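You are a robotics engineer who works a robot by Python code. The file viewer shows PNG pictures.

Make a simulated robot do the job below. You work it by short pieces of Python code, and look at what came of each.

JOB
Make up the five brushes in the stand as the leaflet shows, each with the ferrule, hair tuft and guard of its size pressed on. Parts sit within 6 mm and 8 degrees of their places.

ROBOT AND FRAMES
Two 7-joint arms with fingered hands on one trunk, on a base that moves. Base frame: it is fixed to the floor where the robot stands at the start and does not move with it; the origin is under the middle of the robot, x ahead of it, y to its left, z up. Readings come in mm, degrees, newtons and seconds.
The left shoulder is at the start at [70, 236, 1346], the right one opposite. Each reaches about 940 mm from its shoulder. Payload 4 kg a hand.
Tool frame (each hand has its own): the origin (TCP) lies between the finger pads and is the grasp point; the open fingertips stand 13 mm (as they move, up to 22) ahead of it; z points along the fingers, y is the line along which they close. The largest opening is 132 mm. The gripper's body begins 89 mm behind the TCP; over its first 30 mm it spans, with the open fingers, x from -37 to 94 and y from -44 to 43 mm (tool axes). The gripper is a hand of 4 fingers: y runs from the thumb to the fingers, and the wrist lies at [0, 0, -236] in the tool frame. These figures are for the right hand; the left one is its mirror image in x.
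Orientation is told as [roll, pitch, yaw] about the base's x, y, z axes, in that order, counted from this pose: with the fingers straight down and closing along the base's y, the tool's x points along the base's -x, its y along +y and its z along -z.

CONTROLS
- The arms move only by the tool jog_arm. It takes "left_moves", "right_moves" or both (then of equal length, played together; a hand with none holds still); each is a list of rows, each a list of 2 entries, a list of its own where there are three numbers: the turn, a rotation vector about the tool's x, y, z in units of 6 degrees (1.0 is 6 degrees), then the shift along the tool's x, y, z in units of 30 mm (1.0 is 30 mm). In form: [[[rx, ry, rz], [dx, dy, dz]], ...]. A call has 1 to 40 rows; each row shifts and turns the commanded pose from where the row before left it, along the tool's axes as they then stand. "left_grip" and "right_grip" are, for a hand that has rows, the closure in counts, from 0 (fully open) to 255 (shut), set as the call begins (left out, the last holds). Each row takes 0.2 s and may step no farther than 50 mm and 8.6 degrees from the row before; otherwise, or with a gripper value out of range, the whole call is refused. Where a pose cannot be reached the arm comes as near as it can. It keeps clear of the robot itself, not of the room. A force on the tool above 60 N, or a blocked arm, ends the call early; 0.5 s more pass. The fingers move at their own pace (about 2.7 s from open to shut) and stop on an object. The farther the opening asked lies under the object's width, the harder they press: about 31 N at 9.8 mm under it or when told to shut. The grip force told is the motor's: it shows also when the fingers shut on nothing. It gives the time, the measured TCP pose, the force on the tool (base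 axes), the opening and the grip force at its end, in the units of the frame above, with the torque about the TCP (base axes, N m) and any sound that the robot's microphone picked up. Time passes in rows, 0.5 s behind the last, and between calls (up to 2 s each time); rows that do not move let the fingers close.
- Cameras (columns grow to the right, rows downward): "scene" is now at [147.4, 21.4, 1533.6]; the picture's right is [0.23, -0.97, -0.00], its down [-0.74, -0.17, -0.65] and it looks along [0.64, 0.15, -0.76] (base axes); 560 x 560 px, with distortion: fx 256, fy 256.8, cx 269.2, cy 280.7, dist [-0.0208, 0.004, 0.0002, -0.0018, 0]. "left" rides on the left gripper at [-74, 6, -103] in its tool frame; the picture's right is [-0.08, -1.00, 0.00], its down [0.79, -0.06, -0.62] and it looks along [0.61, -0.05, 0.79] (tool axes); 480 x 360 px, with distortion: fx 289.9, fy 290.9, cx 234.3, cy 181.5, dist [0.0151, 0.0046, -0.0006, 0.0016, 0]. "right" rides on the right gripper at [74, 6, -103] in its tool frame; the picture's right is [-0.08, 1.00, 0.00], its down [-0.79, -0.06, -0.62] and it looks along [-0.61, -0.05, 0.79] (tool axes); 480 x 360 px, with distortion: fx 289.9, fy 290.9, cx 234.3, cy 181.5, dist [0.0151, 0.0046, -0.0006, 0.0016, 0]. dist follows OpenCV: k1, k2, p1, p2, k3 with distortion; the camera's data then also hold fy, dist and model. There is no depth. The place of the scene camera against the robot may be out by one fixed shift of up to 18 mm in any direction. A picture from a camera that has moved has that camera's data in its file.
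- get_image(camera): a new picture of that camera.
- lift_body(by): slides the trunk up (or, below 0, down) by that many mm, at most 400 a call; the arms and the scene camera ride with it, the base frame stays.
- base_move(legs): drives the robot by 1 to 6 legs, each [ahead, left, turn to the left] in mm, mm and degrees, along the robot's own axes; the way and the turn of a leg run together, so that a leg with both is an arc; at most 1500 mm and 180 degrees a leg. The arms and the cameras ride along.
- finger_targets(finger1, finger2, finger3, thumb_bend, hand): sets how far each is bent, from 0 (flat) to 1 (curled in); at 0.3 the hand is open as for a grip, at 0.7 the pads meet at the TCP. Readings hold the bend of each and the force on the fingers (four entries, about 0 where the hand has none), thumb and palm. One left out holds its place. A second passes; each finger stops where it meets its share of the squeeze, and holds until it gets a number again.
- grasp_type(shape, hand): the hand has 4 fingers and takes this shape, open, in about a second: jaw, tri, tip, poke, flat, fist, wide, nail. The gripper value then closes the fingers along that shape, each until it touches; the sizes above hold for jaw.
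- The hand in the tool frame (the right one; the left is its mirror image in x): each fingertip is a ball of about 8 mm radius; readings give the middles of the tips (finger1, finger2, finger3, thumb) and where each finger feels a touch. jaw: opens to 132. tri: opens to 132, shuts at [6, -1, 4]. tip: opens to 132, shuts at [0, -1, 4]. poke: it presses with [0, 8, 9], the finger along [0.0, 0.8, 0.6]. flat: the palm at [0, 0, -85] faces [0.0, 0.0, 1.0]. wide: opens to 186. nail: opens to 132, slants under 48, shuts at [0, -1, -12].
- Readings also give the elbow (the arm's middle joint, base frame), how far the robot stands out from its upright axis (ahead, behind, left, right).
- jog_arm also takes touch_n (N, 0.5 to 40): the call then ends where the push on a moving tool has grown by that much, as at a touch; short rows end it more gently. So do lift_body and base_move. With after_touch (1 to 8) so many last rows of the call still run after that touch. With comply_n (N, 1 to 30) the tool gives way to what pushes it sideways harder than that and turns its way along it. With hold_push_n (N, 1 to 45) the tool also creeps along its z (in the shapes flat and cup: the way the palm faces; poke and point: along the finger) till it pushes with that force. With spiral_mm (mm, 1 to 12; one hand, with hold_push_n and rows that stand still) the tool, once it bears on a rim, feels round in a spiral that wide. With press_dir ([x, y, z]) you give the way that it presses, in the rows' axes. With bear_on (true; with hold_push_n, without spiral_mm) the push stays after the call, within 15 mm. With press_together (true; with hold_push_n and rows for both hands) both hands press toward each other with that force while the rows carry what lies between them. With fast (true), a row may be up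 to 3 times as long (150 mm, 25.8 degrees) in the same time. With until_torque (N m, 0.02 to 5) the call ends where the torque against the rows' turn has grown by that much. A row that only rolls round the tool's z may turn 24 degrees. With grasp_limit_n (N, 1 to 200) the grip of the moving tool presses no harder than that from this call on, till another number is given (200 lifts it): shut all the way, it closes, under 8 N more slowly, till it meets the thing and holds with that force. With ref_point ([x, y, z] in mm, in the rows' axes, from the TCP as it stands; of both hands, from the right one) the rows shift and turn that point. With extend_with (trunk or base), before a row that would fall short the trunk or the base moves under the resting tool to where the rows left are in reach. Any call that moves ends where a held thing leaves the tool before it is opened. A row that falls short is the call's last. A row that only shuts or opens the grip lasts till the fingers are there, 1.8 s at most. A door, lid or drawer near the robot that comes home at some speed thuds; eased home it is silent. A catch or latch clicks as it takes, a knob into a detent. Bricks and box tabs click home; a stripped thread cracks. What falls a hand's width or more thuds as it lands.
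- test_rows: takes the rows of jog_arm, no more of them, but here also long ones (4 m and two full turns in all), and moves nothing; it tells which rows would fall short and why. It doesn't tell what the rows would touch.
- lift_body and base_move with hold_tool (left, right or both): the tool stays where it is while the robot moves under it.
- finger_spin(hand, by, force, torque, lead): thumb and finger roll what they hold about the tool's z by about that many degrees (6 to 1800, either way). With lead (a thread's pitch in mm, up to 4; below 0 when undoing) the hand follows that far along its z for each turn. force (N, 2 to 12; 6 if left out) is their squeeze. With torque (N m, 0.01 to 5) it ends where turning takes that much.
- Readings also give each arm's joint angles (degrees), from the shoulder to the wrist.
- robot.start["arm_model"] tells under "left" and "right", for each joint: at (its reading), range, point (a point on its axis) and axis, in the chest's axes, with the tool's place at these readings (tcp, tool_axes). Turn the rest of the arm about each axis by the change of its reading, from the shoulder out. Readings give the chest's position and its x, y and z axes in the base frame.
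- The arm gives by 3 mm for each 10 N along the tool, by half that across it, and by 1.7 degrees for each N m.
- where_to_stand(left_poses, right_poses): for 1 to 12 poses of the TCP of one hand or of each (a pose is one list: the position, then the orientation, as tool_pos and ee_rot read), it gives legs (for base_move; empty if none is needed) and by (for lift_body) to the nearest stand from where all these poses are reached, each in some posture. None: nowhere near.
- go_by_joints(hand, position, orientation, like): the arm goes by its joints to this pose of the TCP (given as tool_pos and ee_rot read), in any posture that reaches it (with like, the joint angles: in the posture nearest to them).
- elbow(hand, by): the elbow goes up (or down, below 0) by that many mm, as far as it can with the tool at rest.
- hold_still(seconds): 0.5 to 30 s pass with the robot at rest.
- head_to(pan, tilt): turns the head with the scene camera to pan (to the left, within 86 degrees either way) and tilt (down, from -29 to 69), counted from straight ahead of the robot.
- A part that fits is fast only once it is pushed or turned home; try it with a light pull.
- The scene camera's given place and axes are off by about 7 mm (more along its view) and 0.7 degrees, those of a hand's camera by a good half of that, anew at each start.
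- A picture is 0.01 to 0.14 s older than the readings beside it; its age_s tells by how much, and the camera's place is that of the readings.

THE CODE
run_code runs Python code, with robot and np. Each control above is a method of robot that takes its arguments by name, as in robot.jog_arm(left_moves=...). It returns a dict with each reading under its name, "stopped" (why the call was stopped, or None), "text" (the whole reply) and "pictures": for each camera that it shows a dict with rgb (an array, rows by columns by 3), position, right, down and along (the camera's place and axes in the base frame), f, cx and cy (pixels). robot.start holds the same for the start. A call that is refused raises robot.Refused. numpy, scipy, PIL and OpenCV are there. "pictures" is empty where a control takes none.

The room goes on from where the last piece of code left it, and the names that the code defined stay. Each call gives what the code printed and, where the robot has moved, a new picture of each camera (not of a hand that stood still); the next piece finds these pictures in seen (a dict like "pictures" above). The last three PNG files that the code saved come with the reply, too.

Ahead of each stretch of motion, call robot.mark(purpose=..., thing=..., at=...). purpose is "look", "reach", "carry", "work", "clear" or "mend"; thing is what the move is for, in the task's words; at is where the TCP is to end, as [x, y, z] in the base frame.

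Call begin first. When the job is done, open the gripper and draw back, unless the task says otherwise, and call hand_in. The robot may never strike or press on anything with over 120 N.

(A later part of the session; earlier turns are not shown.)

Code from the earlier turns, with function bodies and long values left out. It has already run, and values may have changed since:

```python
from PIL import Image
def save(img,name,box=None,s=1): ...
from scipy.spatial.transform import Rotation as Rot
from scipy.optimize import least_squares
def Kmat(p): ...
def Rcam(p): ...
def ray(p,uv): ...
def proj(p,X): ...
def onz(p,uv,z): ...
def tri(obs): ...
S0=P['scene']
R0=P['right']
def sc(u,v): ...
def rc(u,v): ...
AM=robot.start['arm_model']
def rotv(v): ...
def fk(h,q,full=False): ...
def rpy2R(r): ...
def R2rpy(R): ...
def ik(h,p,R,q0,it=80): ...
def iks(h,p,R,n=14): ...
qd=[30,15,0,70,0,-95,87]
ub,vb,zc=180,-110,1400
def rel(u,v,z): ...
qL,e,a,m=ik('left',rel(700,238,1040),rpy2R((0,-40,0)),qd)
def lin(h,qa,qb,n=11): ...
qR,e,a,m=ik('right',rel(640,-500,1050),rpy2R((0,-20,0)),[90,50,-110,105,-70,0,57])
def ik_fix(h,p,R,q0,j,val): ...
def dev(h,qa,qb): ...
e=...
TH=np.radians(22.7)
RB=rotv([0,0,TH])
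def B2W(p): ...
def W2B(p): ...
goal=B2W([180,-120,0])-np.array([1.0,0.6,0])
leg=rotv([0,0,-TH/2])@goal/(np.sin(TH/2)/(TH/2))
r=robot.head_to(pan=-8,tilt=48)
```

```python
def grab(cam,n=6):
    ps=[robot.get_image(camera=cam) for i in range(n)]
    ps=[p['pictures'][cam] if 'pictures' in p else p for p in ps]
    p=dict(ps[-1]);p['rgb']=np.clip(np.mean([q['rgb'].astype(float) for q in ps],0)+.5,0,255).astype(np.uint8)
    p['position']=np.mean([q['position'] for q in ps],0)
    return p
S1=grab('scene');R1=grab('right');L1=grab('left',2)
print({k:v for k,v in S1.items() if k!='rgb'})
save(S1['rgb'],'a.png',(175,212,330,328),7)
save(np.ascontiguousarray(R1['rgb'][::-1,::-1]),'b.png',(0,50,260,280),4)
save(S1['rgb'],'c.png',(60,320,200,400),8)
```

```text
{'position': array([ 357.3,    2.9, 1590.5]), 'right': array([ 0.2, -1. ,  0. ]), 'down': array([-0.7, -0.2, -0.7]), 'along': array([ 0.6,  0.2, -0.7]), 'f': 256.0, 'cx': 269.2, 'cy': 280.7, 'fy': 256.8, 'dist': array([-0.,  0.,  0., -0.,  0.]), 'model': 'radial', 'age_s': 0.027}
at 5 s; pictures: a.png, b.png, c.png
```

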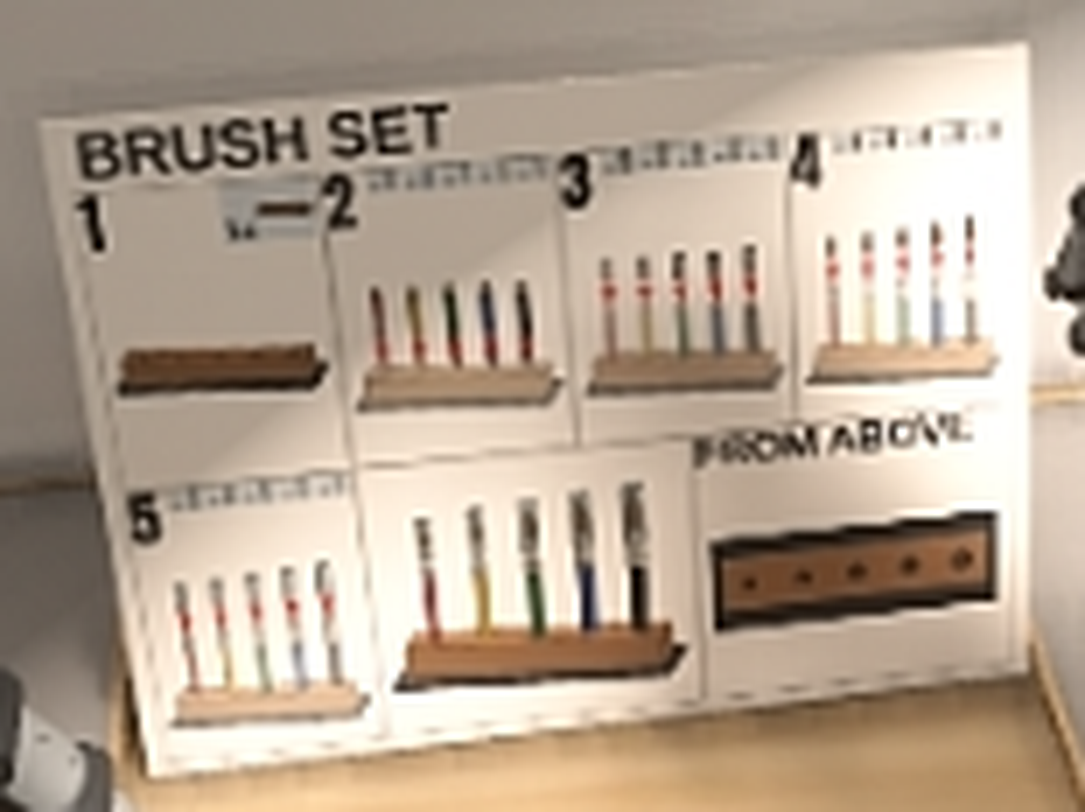

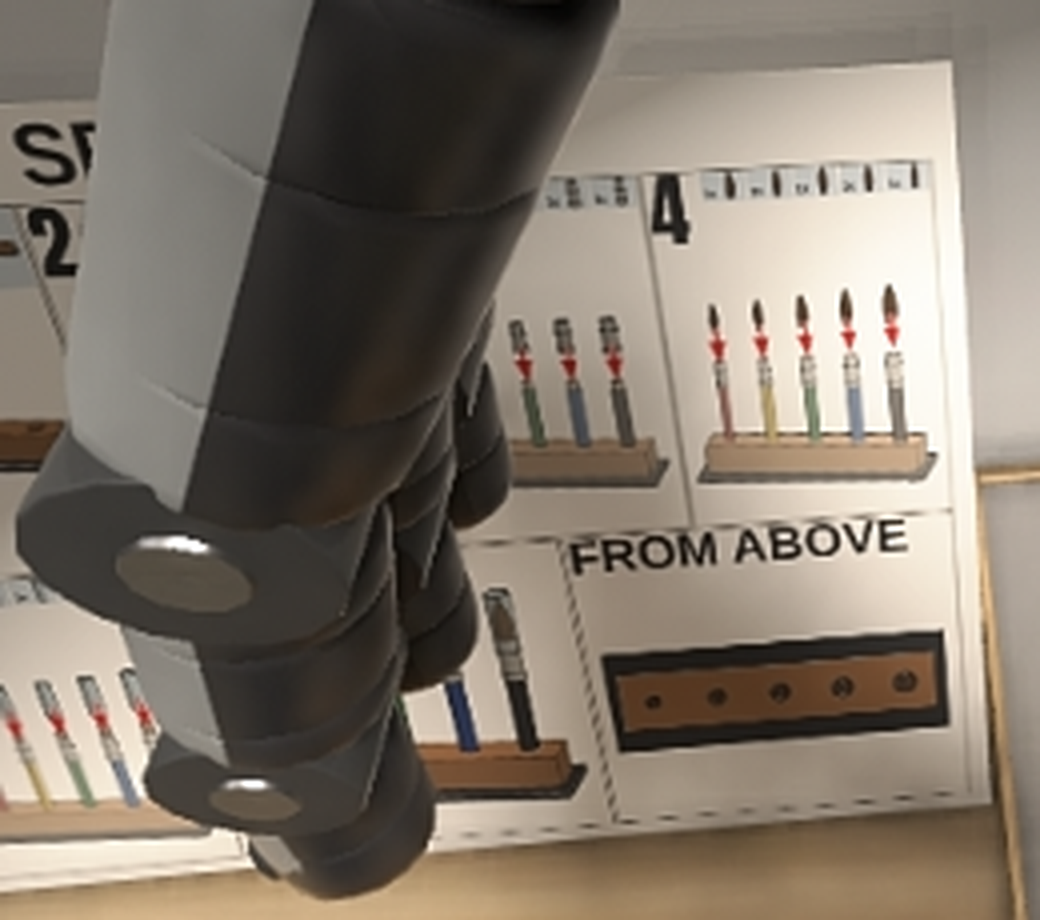

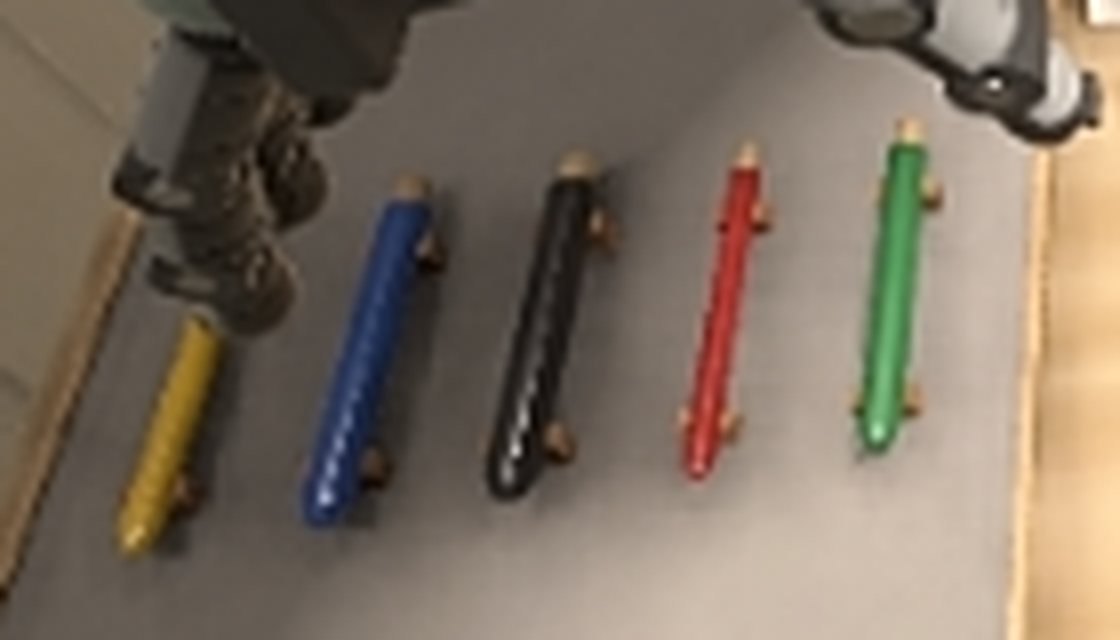

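```python
from PIL import ImageDraw
def zoom(p,box,s,name=None,step=10,pts=None,gam=1.0,lines=None):
    img=p['rgb'] if isinstance(p,dict) else p
    if gam!=1: img=(255*(img/255.)**gam).astype(np.uint8)
    x0,y0,x1,y1=[int(b) for b in box]
    im=Image.fromarray(img).crop((x0,y0,x1,y1)).resize(((x1-x0)*s,(y1-y0)*s),Image.BICUBIC)
    d=ImageDraw.Draw(im)
    f=lambda u,v:((u-x0+.5)*s,(v-y0+.5)*s)
    for u in range((x0//step+1)*step,x1,step):
        X=f(u,0)[0];d.line([X,0,X,7],fill=(255,0,255));d.text((X-8,8),str(u),fill=(255,0,255))
        for v in range((y0//step+1)*step,y1,step):
            X,Y=f(u,v);d.point([(X,Y),(X+1,Y),(X,Y+1),(X+1,Y+1)],fill=(0,255,255))
    for v in range((y0//step+1)*step,y1,step):
        Y=f(0,v)[1];d.line([0,Y,7,Y],fill=(255,0,255));d.text((9,Y-5),str(v),fill=(255,0,255))
    if pts is not None:
        for u,v in pts:
            X,Y=f(u,v);d.line([X-4,Y,X+4,Y],fill=(0,255,0));d.line([X,Y-4,X,Y+4],fill=(0,255,0))
    if lines is not None:
        for L in lines: d.line([f(*q) for q in L],fill=(0,255,0))
    if name: im.save(name)
    return im
zoom(S1,(320,250,480,400),7,'a.png')
zoom(R1,(0,0,260,210),5,'b.png')
zoom(S1,(175,300,355,425),7,'c.png')
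```

```text
at 5 s; pictures: a.png, b.png, c.png
```

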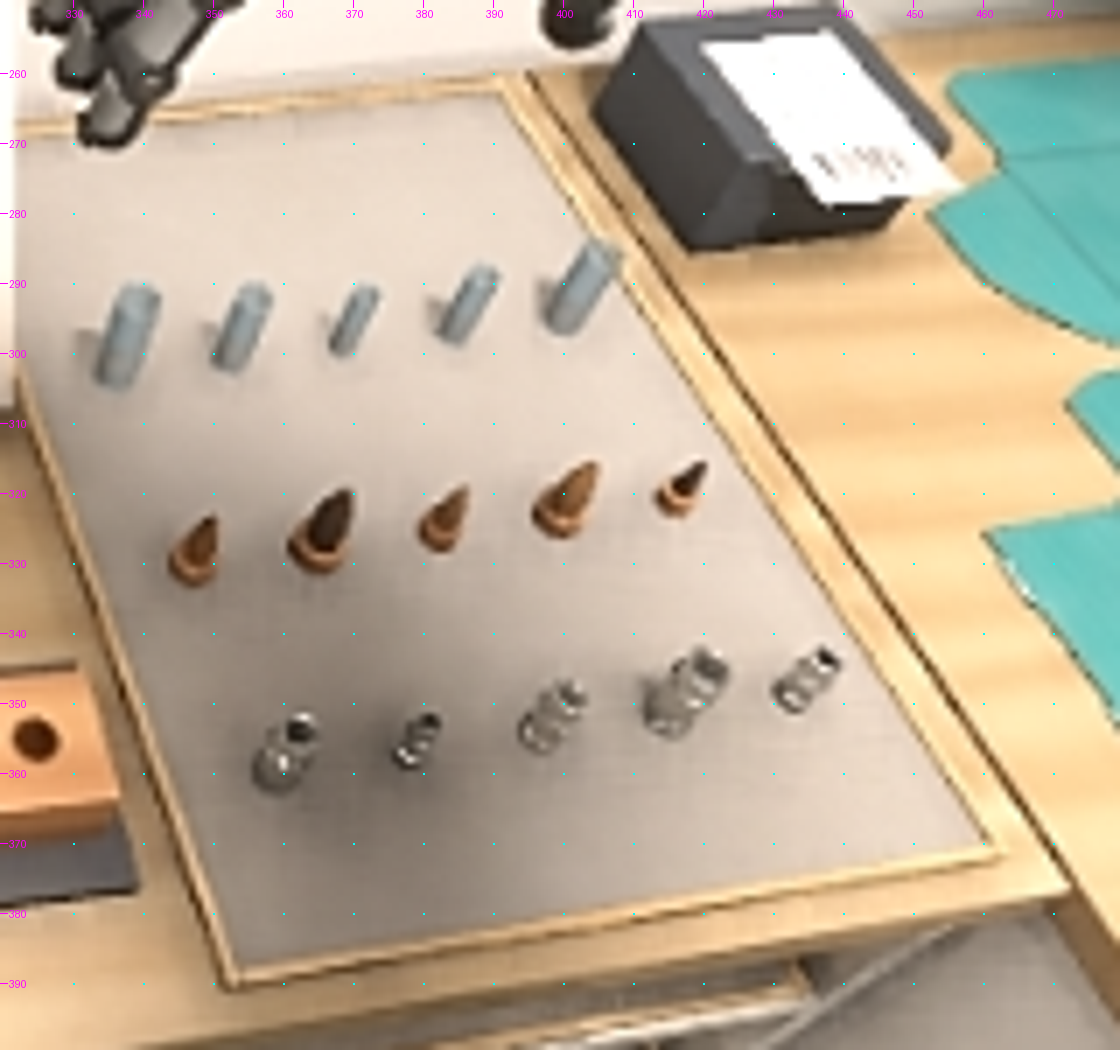

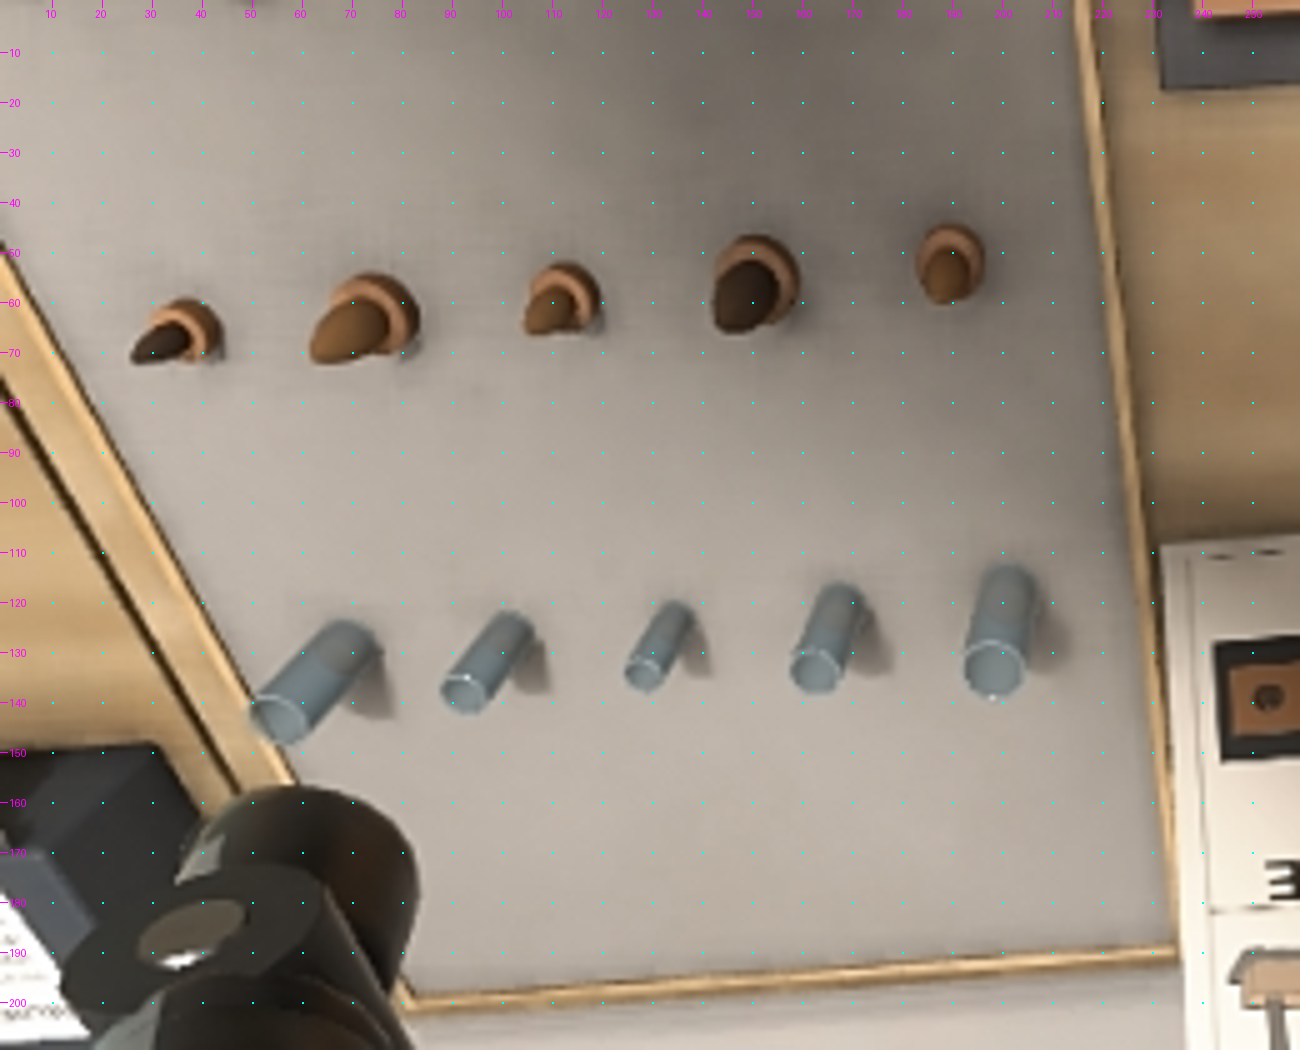

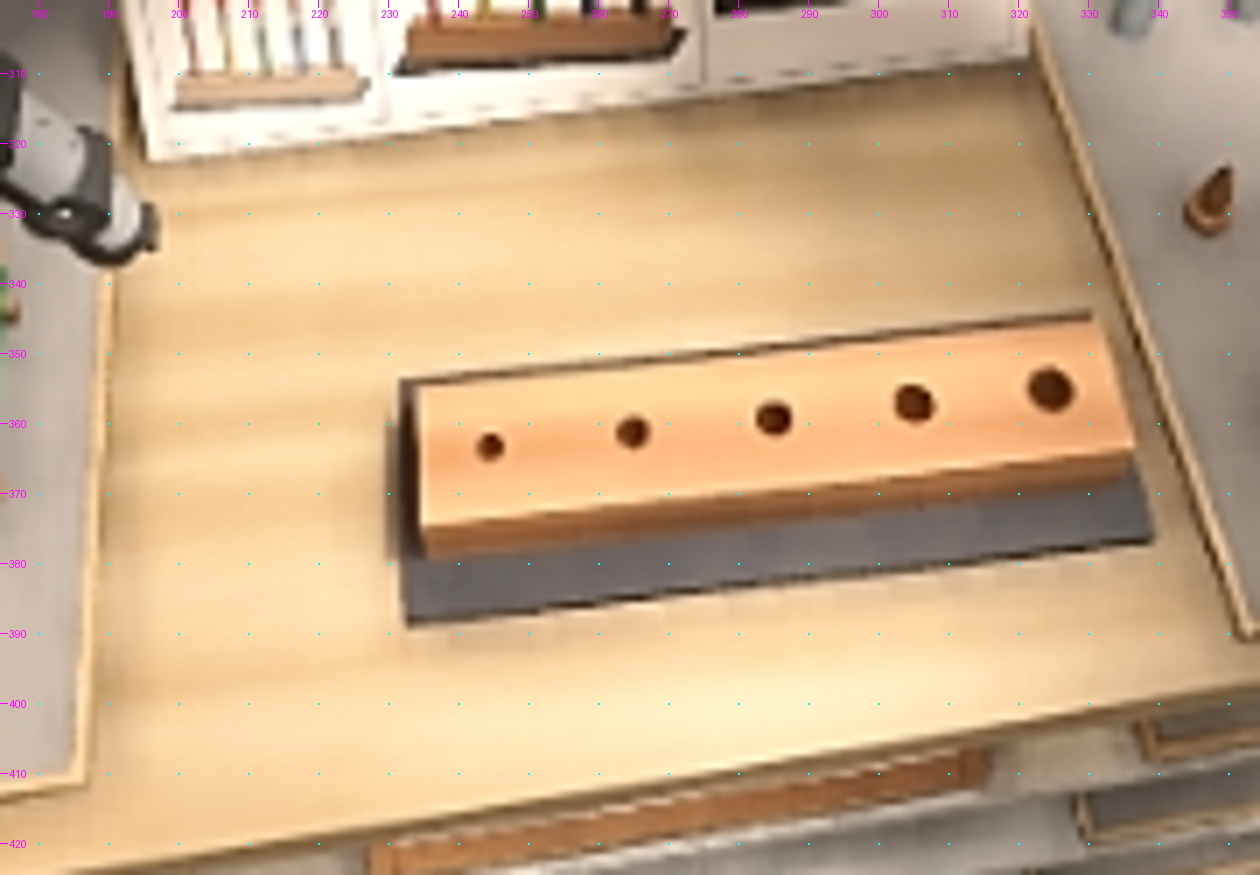

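```python
def Z(box,s): return lambda u,v:(box[0]+u/s-.5,box[1]+v/s-.5)
IM={'S0':('scene',S0),'S1':('scene',S1),'R0':('right',R0),'R1':('right',R1),'L1':('left',L1)}
HEAD={'S0':0.,'S1':22.3}
OBS=[]
def add(im,f,d,sig=0.5):
    for k,uv in d.items(): OBS.append((im,k,np.array(f(*uv) if f else uv,float),sig))
add('S1',Z((320,250),7),{'tA':(214,517),'tB':(349,491),'tC':(466,487),'tD':(596,463),'tE':(705,463),
 'gA':(141,297),'gB':(255,294),'gC':(366,293),'gD':(485,273),'gE':(603,251),
 'fA':(301,730),'fB':(431,721),'fC':(572,692),'fD':(708,663),'fE':(828,657),'RtFL':(233,977),'RtFR':(997,850),'RtBR':(500,84)})
add('S1',Z((175,300),7),{'h1':(490,446),'h2':(633,432),'h3':(774,418),'h4':(914,404),'h5':(1051,389),'sFL':(421,527),'sFR':(1135,447),'sBL':(416,388),'sBR':(1094,322),'mFL':(406,624),'mFR':(1154,539),'mBL':(400,380),'mBR':(1091,314),'LtFR':(82,779),'lfBL':(149,161)})
add('R1',Z((0,0),5),{'tA':(941,290),'tB':(729,322),'tC':(533,328),'tD':(318,357),'tE':(135,360)},1.2)
add('R1',Z((0,0),5),{'gA':(995,668),'gB':(816,670),'gC':(644,674),'gD':(464,693),'gE':(277,720),'RtBR':(412,1006),'mBR':(1162,91)})
add('R0',rc,{'RtFL':(709,70),'RtFR':(50,367),'RtBR':(472,798),'h5':(944,239),'mFR':(797,124),'tA':(759,467),'tB':(642,518),'tC':(526,538),'tD':(420,585),'tE':(323,599),'fA':(681,314),'fB':(551,349),'fC':(431,404),'fD':(317,458),'fE':(213,482),'gA':(837,623),'gB':(719,640),'gC':(612,660),'gD':(513,695),'gE':(420,733),'sFR':(860,208),'sBR':(888,309),'mBR':(853,301)})
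add('S0',sc,{'RtFL':(848,333),'RtFR':(1135,291),'RtBR':(945,44),'h5':(773,248),'h4':(722,253),'h3':(669,258),'h2':(617,263),'h1':(563,268),'mFR':(813,304),'tA':(836,177),'tB':(888,165),'tC':(933,168),'tD':(981,156),'tE':(1023,160),'fA':(872,245),'fB':(920,244),'fC':(972,234),'gA':(804,104),'gE':(980,92),'LtFR':(415,385)},0.7)
hS1=lambda u,v:(60+u/8-.5,320+v/8-.5)
add('S1',hS1,{'yel0':(133,548),'blu0':(322,520),'blk0':(507,490),'red0':(697,474),'grn0':(876,445),'blu1':(412,183),'blk1':(578,160),'red1':(750,148),'grn1':(910,124)},0.7)
add('S0',sc,{'yel0':(118,335),'yel1':(139,238),'blu0':(179,327),'blu1':(196,231),'blk0':(240,320),'blk1':(251,224),'grn0':(361,306)},0.8)
add('L1',None,{'LtFR':(232,39),'mFL':(322,13)},1)
CAL={'scene':np.zeros(9),'right':np.zeros(6),'left':np.zeros(6)}
def corr(p,cam,c=None,head=22.3):
    c=CAL[cam] if c is None else c
    R=Rcam(p);q=dict(p)
    q['position']=np.array(p['position'])+R@c[:3]+(rotv([0,0,np.radians(head)])@c[6:9] if cam=='scene' else 0)
    R2=R@rotv(np.radians(c[3:6]));q['right'],q['down'],q['along']=R2.T
    return q
PTS={}
EXTRA=[]
def BA(verbose=True):
    names=sorted({o[1] for o in OBS if sum(1 for q in OBS if q[1]==o[1])>1})
    X0=np.array([PTS[n] if n in PTS else tri([(IM[o[0]][1],o[2]) for o in OBS if o[1]==n])[0] for n in names])
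    idx={n:i for i,n in enumerate(names)}
    by={}
    for o in OBS:
        if o[1] in idx: by.setdefault(o[0],[]).append(o)
    def unpack(x): return {'scene':x[:9],'right':x[9:15],'left':x[15:21]},x[21:].reshape(-1,3)
    def f(x,rep=False):
        C,X=unpack(x);res=[]
        for im,os in by.items():
            cam,p=IM[im];q=corr(p,cam,C[cam],HEAD.get(im,22.3))
            e=proj(q,X[[idx[o[1]] for o in os]])-np.array([o[2] for o in os])
            if rep:
                print(im,'rms',np.sqrt((e**2).mean()).round(2),[(o[1],ee.round(1).tolist()) for o,ee in zip(os,e) if np.abs(ee).max()>2.5*o[3]])
            res.append((e/np.array([o[3] for o in os])[:,None]).ravel())
        res+= [C['scene']/np.array([4,4,6,.5,.5,.5,10,10,10]),C['right']/np.array([2.3,2.3,3.5,.3,.3,.3]),C['left']/np.array([2.3,2.3,3.5,.3,.3,.3])]
        D={n:X[i] for n,i in idx.items()}
        for g in EXTRA: res.append(np.atleast_1d(g(D,C)))
        return np.concatenate(res)
    r=least_squares(f,np.r_[CAL['scene'],CAL['right'],CAL['left'],X0.ravel()],loss='soft_l1',f_scale=2)
    C,X=unpack(r.x);CAL.update({k:v.copy() for k,v in C.items()});PTS.update({n:X[i] for n,i in idx.items()})
    if verbose:
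        f(r.x,True)
        for k in CAL: print(k,CAL[k].round(2).tolist())
    return names
def samez(ns,s=0.5): return lambda D,C:(lambda z:(z-z.mean())/s)(np.array([D[n][2] for n in ns if n in D]))
EXTRA+=[samez(['h1','h2','h3','h4','h5','sFR','sBR']),samez(['RtFL','RtFR','RtBR','LtFR']),samez(['mFL','mFR','mBR'])]
for n in BA(): print(n,W2B(PTS[n]))
```

```text
S1 rms 0.2 []
R1 rms 0.42 []
R0 rms 0.18 []
S0 rms 0.38 [('RtBR', [-2.0, 0.1])]
L1 rms 0.35 []
scene [1.63, 3.99, -1.82, -0.17, 0.54, -0.54, 0.31, -5.12, -13.62]
right [0.01, 0.26, -0.18, -0.1, 0.1, 0.03]
left [0.53, 0.4, -0.4, -0.03, 0.04, 0.1]
LtFR [540.3  34.  856.7]
RtBR [ 995.4 -753.3  856.6]
RtFL [ 530.6 -412.6  856.7]
RtFR [ 534.2 -753.2  856.7]
blk0 [638.7 208.1 866.7]
blk1 [757.2 203.1 881.4]
blu0 [634.  264.7 873. ]
blu1 [754.7 261.3 882.8]
fA [ 609.6 -460.6  898.6]
fB [ 609.6 -520.5  889.6]
fC [ 611.  -581.9  894.4]
fD [ 612.6 -643.4  900.2]
fE [ 611.3 -703.2  891.4]
gA [ 819.3 -458.6  920. ]
gB [ 820.6 -519.7  909.8]
gC [ 820.9 -579.9  902.7]
gD [ 821.1 -640.6  906.6]
gE [ 822.6 -701.9  912.5]
grn0 [639.   85.9 864. ]
h1 [ 630.3 -126.4  896.7]
h2 [ 628.2 -183.   896.7]
h3 [ 626.2 -239.3  896.7]
h4 [ 624.  -296.4  896.7]
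h5 [ 622.6 -352.5  896.7]
mBR [ 671.4 -392.6  858.8]
mFL [580.2 -86.5 858.6]
mFR [ 569.7 -388.1  858.6]
sBR [ 648.9 -381.2  896.6]
sFR [ 592.9 -378.6  896.6]
tA [ 708.7 -459.1  903.9]
tB [ 709.3 -519.2  911.4]
tC [ 710.  -580.   899.6]
tD [ 711.  -640.8  906.4]
tE [ 710.3 -700.2  895.2]
yel0 [630.9 321.8 876.8]
at 5 s; pictures: none, as the robot has not moved
```

```python
ST=r
def chest():
    return np.array(ST['chest position']),np.array(ST['chest axes']).T
def ikB(h,pB,rpyB,q0,fix=None):
    c,A=chest();p=A.T@(B2W(pB)-c);R=A.T@RB@rpy2R(rpyB)
    if fix: return ik_fix(h,p,R,q0,*fix)
    return ik(h,p,R,q0)
print(W2B(chest()[0]))
for pose in (((690,205,1000),(0,-40,0)),((700,205,1000),(0,-30,0)),((715,205,872),(0,0,0)),((715,86,872),(0,0,0)),((715,322,872),(0,0,0)),((622,-352,950),(0,-90,-40)),((630,-126,950),(0,-90,-25))):
    print(pose)
    for j3 in (-60,-40,-20,0,10,20,30):
        q,e=ikB('left',*pose,[10,10,j3,100,0,-70,85],(2,j3))
        if e<1: print('   ',q,dev('left',ST['left_joint angles'],q))
```

```text
[ 184.2 -120.9 1400.7]
((690, 205, 1000), (0, -40, 0))
    [ -9.3  32.5  10.  124.5 -61.9 -57.5 167. ] (213, 0)
    [ -6.8  17.1  20.  123.7 -71.1 -62.6 157.1] (249, 0)
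((700, 205, 1000), (0, -30, 0))
    [  2.9   5.6   0.  119.4  65.2 -95.3  27.7] (462, 0)
    [  0.8  -3.6  10.  121.5  36.5 -92.6  43.4] (465, 0)
    [  1.2 -11.   20.  122.4   7.7 -91.7  59.8] (463, 0)
    [  4.4 -16.7  30.  122.2 -18.8 -91.9  75.1] (459, 0)
((715, 205, 872), (0, 0, 0))
    [  15.     6.9    0.    84.7   34.5 -101.8   54.6] (471, 0)
    [  13.7    3.1   10.    86.9    3.3 -100.9   76.6] (451, 0)
    [  15.6   -0.1   20.    85.4  -28.2 -101.5   98.8] (433, 0)
    [  20.8   -2.4   30.    79.9  -60.1 -104.1  122. ] (417, 0)
((715, 86, 872), (0, 0, 0))
    [  17.4    5.3  -20.    83.8   51.3 -103.7   57.6] (461, 0)
    [  12.7   -1.9    0.    88.5   -9.4 -101.4  100. ] (424, 0)
    [  15.1   -5.7   10.    85.8  -39.8 -102.6  121.2] (408, 0)
    [  20.    -9.3   20.    79.9  -68.2 -106.2  141.5] (396, 0)
((715, 322, 872), (0, 0, 0))
    [ 21.3  11.7  10.   73.1  48.6 -99.4  28.5] (530, 0)
    [ 18.3   8.9  20.   78.3  11.3 -98.7  57.4] (495, 0)
    [ 20.    7.3  30.   77.1 -26.  -98.9  85.4] (467, 0)
((622, -352, 950), (0, -90, -40))
    [ -2.4  -0.6 -60.   78.9  20.8  11.8  91.9] (234, 0)
    [-13.1  -9.3 -40.   79.9  -1.3  14.1  74.2] (279, 0)
    [-20.4 -22.  -20.   78.6 -24.3  11.   55.7] (320, 0)
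((630, -126, 950), (0, -90, -25))
    [ -8.4  24.  -60.   98.3  38.7  10.5 103.7] (297, 0)
    [-20.3  15.  -40.   99.9  18.2  15.   92.6] (329, 0)
    [-28.9   0.5 -20.  100.3  -7.   16.   78.9] (364, 0)
    [-31.7 -17.6  -0.   98.8 -33.6  11.9  64.4] (394, 0)
at 5 s; pictures: none, as the robot has not moved
```

```python
def poseW(pB,rpyB): return [float(x) for x in B2W(pB)],[float(x) for x in R2rpy(RB@rpy2R(rpyB))]
def show(r,h):
    print(h,'t',r['t'],'stop',r['stopped'],'B',W2B(r[h+'_tool_pos']),R2rpy(RB.T@rpy2R(r[h+'_ee_rot'])),'F',W2B(r[h+'_contact_force']),'T',np.round(W2B(r[h+'_ft_torque']),2).tolist(),'gap',r[h+'_finger_gap'],'gf',r[h+'_finger_force'],'q',r[h+'_joint angles'])
q,e=ikB('left',(705,205,975),(0,-25,0),[10,0,20,100,0,-90,85],(4,0));print(q,e)
p,o=poseW((705,205,975),(0,-25,0))
robot.mark(purpose="reach",thing="black handle",at=poseW((715,205,872),(0,0,0))[0])
try:
    r=robot.go_by_joints(hand='left',position=p,orientation=o,like=[float(x) for x in q]);ST=r
    print(r['text']);show(r,'left')
except robot.Refused as ex: print('REFUSED',ex)
```

```text
[  2.7  -8.5  20.1 117.1   0.  -93.2  68.6] 3.63934761681976e-13
t: 12.2
left_tool_pos: [572.1, 461.8, 973.5]
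left_ee_rot: [0.0, -25.0, 23.0]
left_contact_force: [-0.1, -0.1, 0.5]
left_ft_torque: [-0.01, -0.01, 0.0]
left_finger_gap: 131.9
left_finger_force: 0.0
left_shape: jaw
left_bend: [0.3, 0.3, 0.3, 0.3]
left_finger forces: [0.1, 0.0, 0.0, 0.0, 0.1, 0.0]
left_fingertips: [[-22.7, 74.7, 5.7], [-0.8, 73.5, 5.1], [22.3, 73.7, 5.1], [-0.4, -75.8, 4.3]]
left_joint angles: [2.2, -8.0, 19.0, 117.5, 3.0, -93.2, 66.9]
left_elbow: [239.5, 181.9, 1056.5]
right_tool_pos: [770.9, -101.6, 1233.5]
right_ee_rot: [0.0, 0.2, 22.2]
right_contact_force: [0.1, 0.5, 0.2]
right_ft_torque: [0.02, 0.03, -0.02]
right_finger_gap: 131.7
right_finger_force: 0.0
right_shape: jaw
right_bend: [0.3, 0.3, 0.3, 0.3]
right_finger forces: [0.0, 0.1, 0.1, 0.0, 0.1, 0.0]
right_fingertips: [[23.0, 74.4, 5.1], [-0.5, 73.6, 5.0], [-22.9, 74.5, 4.9], [-0.1, -75.5, 3.9]]
right_joint angles: [-38.4, 139.9, 44.9, 111.8, -69.3, 31.7, 62.1]
right_elbow: [622.3, -351.9, 1607.6]
trunk travel left (down, up): [-880.0, 60.0]
robot x, y, heading: [212.3, -40.2, 22.3]
stands out: [562.0, 288.0, 412.0, 526.0]
chest position: [216.8, -41.1, 1400.2]
chest axes: [[0.9248, 0.3804, -0.0027], [-0.3804, 0.9248, 0.0006], [0.0028, 0.0005, 1.0]]
head pan, tilt: [-8.0, 48.1]
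left t 12.2 stop None B [706.  205.3 973.5] [ -0.  -25.    0.3] F [-0.1 -0.1  0.5] T [-0.01, -0.01, 0.0] gap 131.9 gf 0.0 q [2.2, -8.0, 19.0, 117.5, 3.0, -93.2, 66.9]
at 12 s; pictures: scene, left
```

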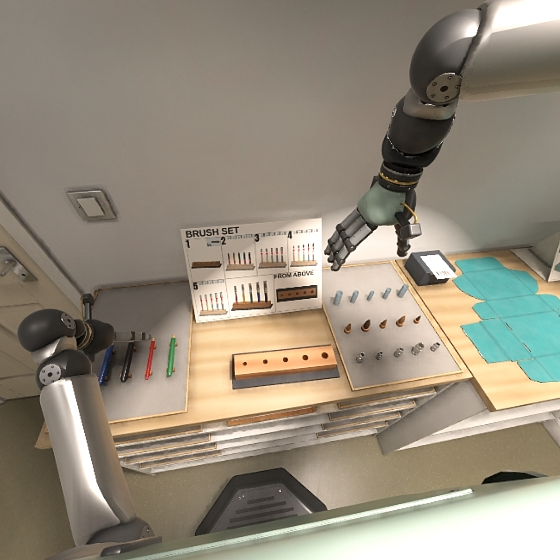

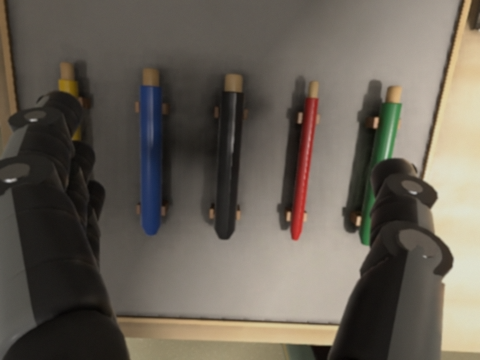

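```python
L2=grab('left',8)
zoom(L2,(40,50,260,260),5,'a.png',gam=.7)
zoom(L2,(260,50,480,260),5,'b.png',gam=.7)
```

```text
at 12 s; pictures: a.png, b.png
```

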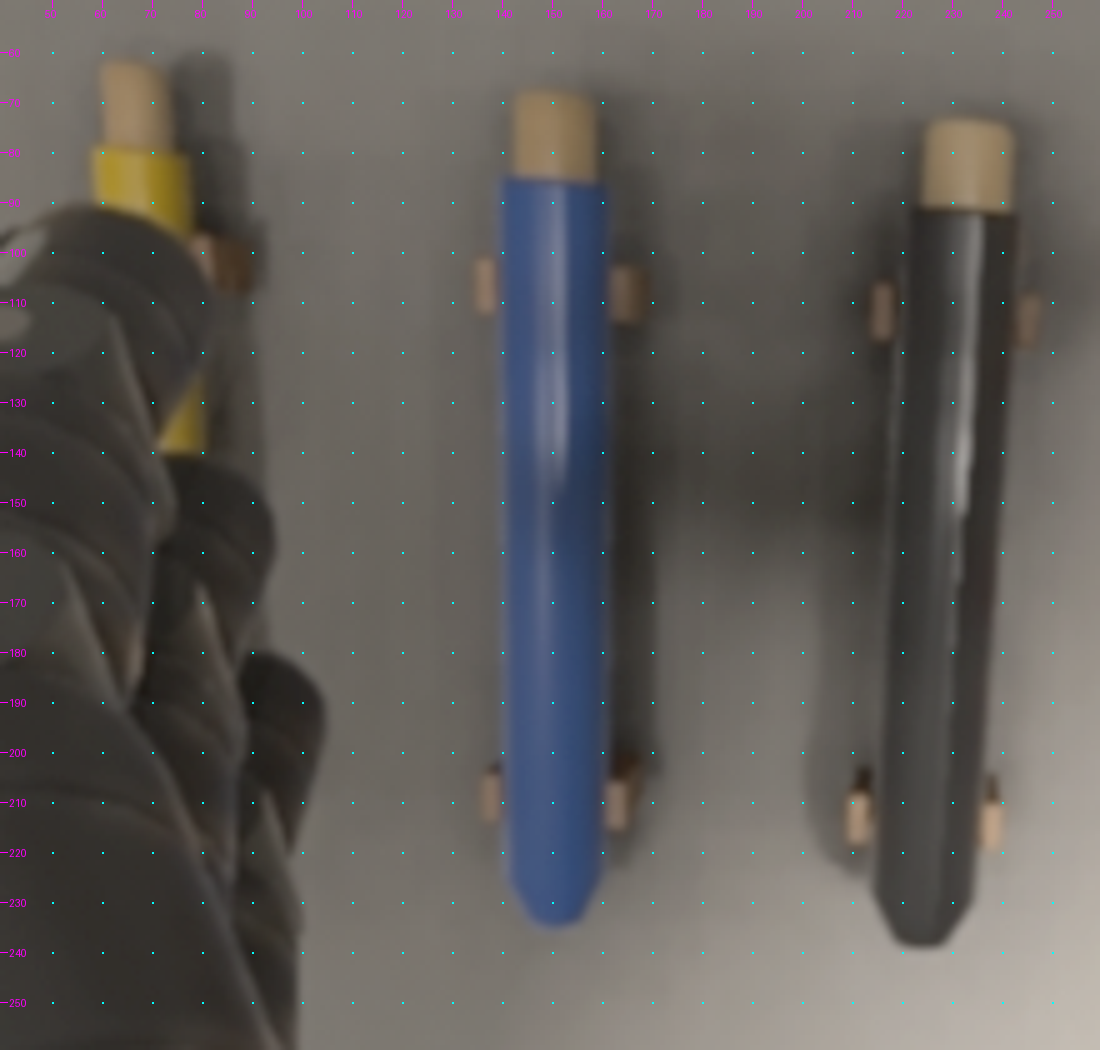

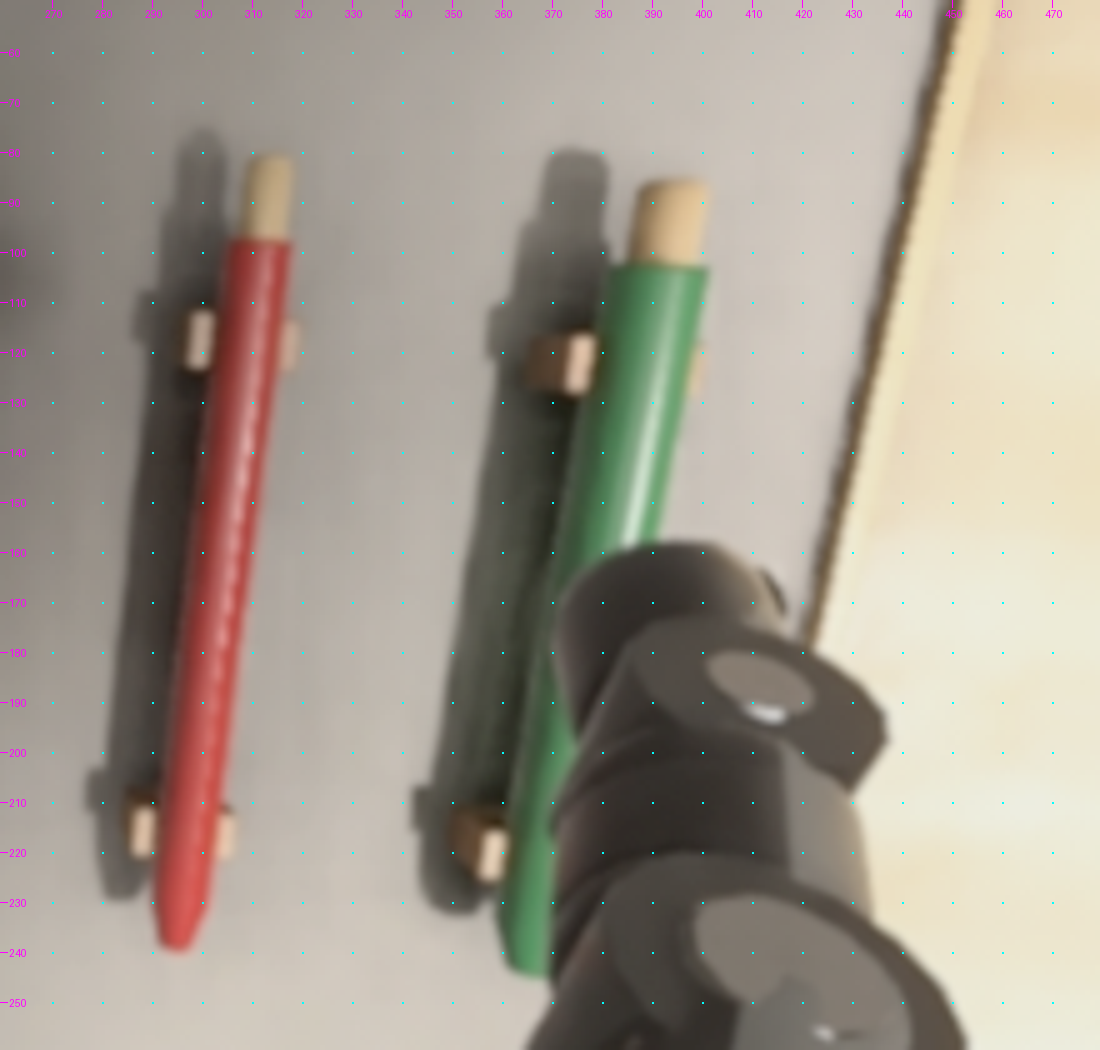

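```python
IM['L2']=('left',L2)
za=Z((40,50),5);zb=Z((260,50),5)
OBS[:]=[o for o in OBS if not (o[1][:3] in('yel','blu','blk','red','grn'))]
add('L2',za,{'yel1':(134,66),'blu1':(557,94),'blk1':(970,123),'yels':(140,151),'blus':(555,180),'blks':(965,210),'blu0':(555,922),'blk0':(921,943)},0.6)
add('L2',zb,{'red1':(269,157),'grn1':(675,182),'reds':(260,241),'grns':(659,266),'red0':(175,949),'grn0':(531,973)},0.6)
add('S1',hS1,{'yel0':(131,548),'blu0':(319,520),'blk0':(504,491),'red0':(696,475),'grn0':(875,446),'blu1':(413,185),'blk1':(579,163),'red1':(750,150),'grn1':(910,128),'blus':(408,209),'blks':(574,188),'reds':(746,173),'grns':(908,150)},0.6)
add('S0',sc,{'yel0':(118,335),'yel1':(139,238),'blu0':(179,327),'blu1':(196,231),'blk0':(240,320),'blk1':(251,224),'grn0':(361,306)},1.0)
EXTRA+=[samez([c+s for s in '01s'],0.3) for c in ('yel','blu','blk','red','grn')]
for n in BA(): 
    if n[:3] in('yel','blu','blk','red','grn') or n[0] in 'hL': print(n,W2B(PTS[n]))
q=corr(L2,'left')
for n,f,a,b,zz in (('blk',za,(899,400),(1008,400),872),('blu',za,(503,400),(608,400),871),('red',zb,(211,400),(274,400),868),('grn',zb,(585,400),(683,400),870),('yel',za,(93,165),(190,165),869),('blkten',za,(922,170),(1013,170),872),('redten',zb,(243,200),(291,200),868)):
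    A=onz(q,f(*a),zz);B=onz(q,f(*b),zz);d=ray(q,f(*a))[1];d=W2B(d);print(n,(np.linalg.norm(A-B)*abs(d[2])/np.hypot(d[1],d[2])).round(1))
for n,f,uv in (('blk farL',za,(882,311)),('blk farR',za,(1028,320)),('blk nearL',za,(858,817)),('blk nearR',za,(991,826)),('red farL',zb,(200,340)),('red nearL',zb,(143,832)),('red nearR',zb,(225,835)),('grn farL',zb,(580,364)),('grn nearL',zb,(492,855))):
    print(n,W2B(onz(q,f(*uv),870)))
```

```text
S1 rms 0.24 []
R1 rms 0.42 []
R0 rms 0.18 []
S0 rms 0.42 [('RtBR', [-2.0, 0.1])]
L1 rms 0.37 []
L2 rms 0.06 []
scene [2.25, 4.3, -2.33, -0.18, 0.49, -0.54, 0.91, -4.68, -13.72]
right [0.26, 0.23, -0.02, -0.1, 0.14, 0.02]
left [0.71, 0.12, 0.15, -0.01, -0.0, 0.07]
LtFR [540.3  34.3 856.8]
blk0 [632.6 204.  877.6]
blk1 [759.5 205.1 877.5]
blks [747.6 205.  877.5]
blu0 [632.2 263.7 876.5]
blu1 [758.9 264.4 876.5]
blus [747.3 264.5 876.5]
grn0 [632.9  83.4 873.9]
grn1 [760.4  84.4 873.9]
grns [748.5  84.4 873.9]
h1 [ 630.2 -126.   896.9]
h2 [ 628.1 -182.6  896.9]
h3 [ 626.1 -238.9  896.9]
h4 [ 624.  -295.9  896.9]
h5 [ 622.6 -352.1  896.9]
red0 [632.5 143.7 871.5]
red1 [760.  145.  871.5]
reds [748.  144.7 871.5]
yel0 [630.  321.8 878.7]
yel1 [757.5 322.  878.7]
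blk 16.8
blu 15.4
red 9.7
grn 13.7
yel 12.3
blkten 13.6
redten 7.1
blk farL [732.5 216.5 870. ]
blk farR [732.8 194.  870. ]
blk nearL [650.9 215.6 870. ]
blk nearR [650.8 193.5 870. ]
red farL [732.8 151.6 870. ]
red nearL [652.4 151.1 870. ]
red nearR [652.7 137.3 870. ]
grn farL [733.3  91.6 870. ]
grn nearL [652.   91.5 870. ]
at 12 s; pictures: none, as the robot has not moved
```

```python
from scipy.interpolate import PchipInterpolator
from scipy.spatial.transform import RotationSpline
def cur(h):
    return W2B(ST[h+'_tool_pos']),RB.T@rpy2R(ST[h+'_ee_rot'])
def asR(o): 
    o=np.array(o,float);return o if o.shape==(3,3) else rpy2R(o)
def path(h,wps,vmax=40,wmax=7,nmin=2,start=None,n=None):
    p0,R0_=cur(h) if start is None else start
    Ps=[p0]+[np.array(w[0],float) for w in wps];Rs=[R0_]+[asR(w[1]) for w in wps]
    seg=[max(np.linalg.norm(Ps[i+1]-Ps[i])/vmax,np.degrees(Rot.from_matrix(Rs[i].T@Rs[i+1]).magnitude())/wmax,(wps[i][2] if len(wps[i])>2 else 0),1e-3) for i in range(len(wps))]
    s=np.r_[0,np.cumsum(seg)];T=s[-1]
    fp=PchipInterpolator(s,np.array(Ps))
    rv=np.array([Rot.from_matrix(R@Rs[0].T).as_rotvec() for R in Rs]);fr=PchipInterpolator(s,rv)
    N=n or max(nmin,int(np.ceil(T+min(2,T))))
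    while True:
        ta=min(2.0,N/2);t=np.arange(N+1.)
        vv=1/(N-ta);ss=np.where(t<ta,.5*vv*t**2/ta,np.where(t>N-ta,1-.5*vv*(N-t)**2/ta,vv*(t-ta/2)))*T
        pp=fp(ss);RR=[rotv(v)@Rs[0] for v in fr(ss)]
        rows=[[list(map(float,np.degrees(Rot.from_matrix(RR[i].T@RR[i+1]).as_rotvec())/6)),list(map(float,RR[i].T@(pp[i+1]-pp[i])/30))] for i in range(N)]
        if max(np.linalg.norm(x[0])*6 for x in rows)<8.4 and max(np.linalg.norm(x[1])*30 for x in rows)<49: break
        N+=1
    return rows
ZERO=[[0.,0.,0.],[0.,0.,0.]]
def jog(h,rows,grip=None,quiet=False,**kw):
    global ST
    a={h+'_moves':rows}
    if grip is not None: a[h+'_grip']=int(grip)
    ST=robot.jog_arm(**a,**kw)
    if not quiet: show(ST,h)
    return ST
def test(h,rows):
    t=robot.test_rows(**{h+'_moves':rows});print(t['text']);return t
def cnt(gap): return int(round(255*(1-gap/132)))
def mark(purpose,thing,pB): robot.mark(purpose=purpose,thing=thing,at=[float(x) for x in B2W(pB)])
rows=path('left',[((721,205,915),(0,0,0))],n=9)
test('left',rows)
jog('left',rows,grip=cnt(36))
print(ST['left_fingertips'],ST['left_bend'])
```

```text
every row is in reach
left fingertips at the last pose, as now bent (base frame): [[578.0, 544.0, 911.0], [557.0, 535.0, 911.0], [536.0, 527.0, 911.0], [614.0, 397.0, 912.0]]
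left t 15.2 stop None B [718.8 205.2 917.2] [ 0.   0.1 -0.1] F [ 0.1 -0.   0.2] T [-0.0, -0.01, -0.01] gap 37.3 gf 0.1 q [14.9, 3.8, 9.5, 92.5, 3.9, -107.8, 76.3]
[[-22.6, 26.2, 5.2], [-0.8, 25.6, 5.6], [23.3, 26.4, 4.5], [0.2, -27.7, 2.8]] [0.59, 0.59, 0.59, 0.58]
at 15 s; pictures: scene, left
```

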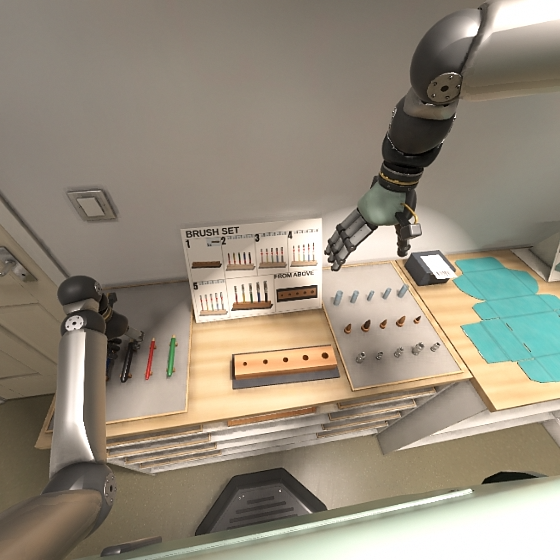

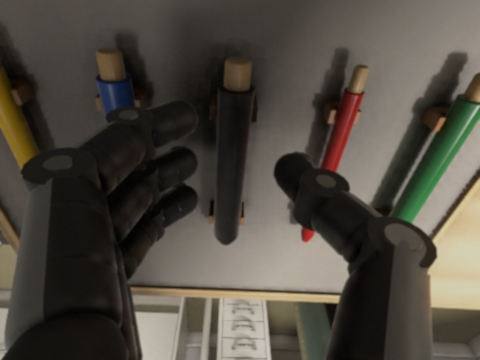

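```python
L3=grab('left',8)
zoom(L3,(80,35,300,260),5,'a.png',gam=.55)
zoom(L3,(280,35,480,260),5,'b.png',gam=.6)
```

```text
at 15 s; pictures: a.png, b.png
```

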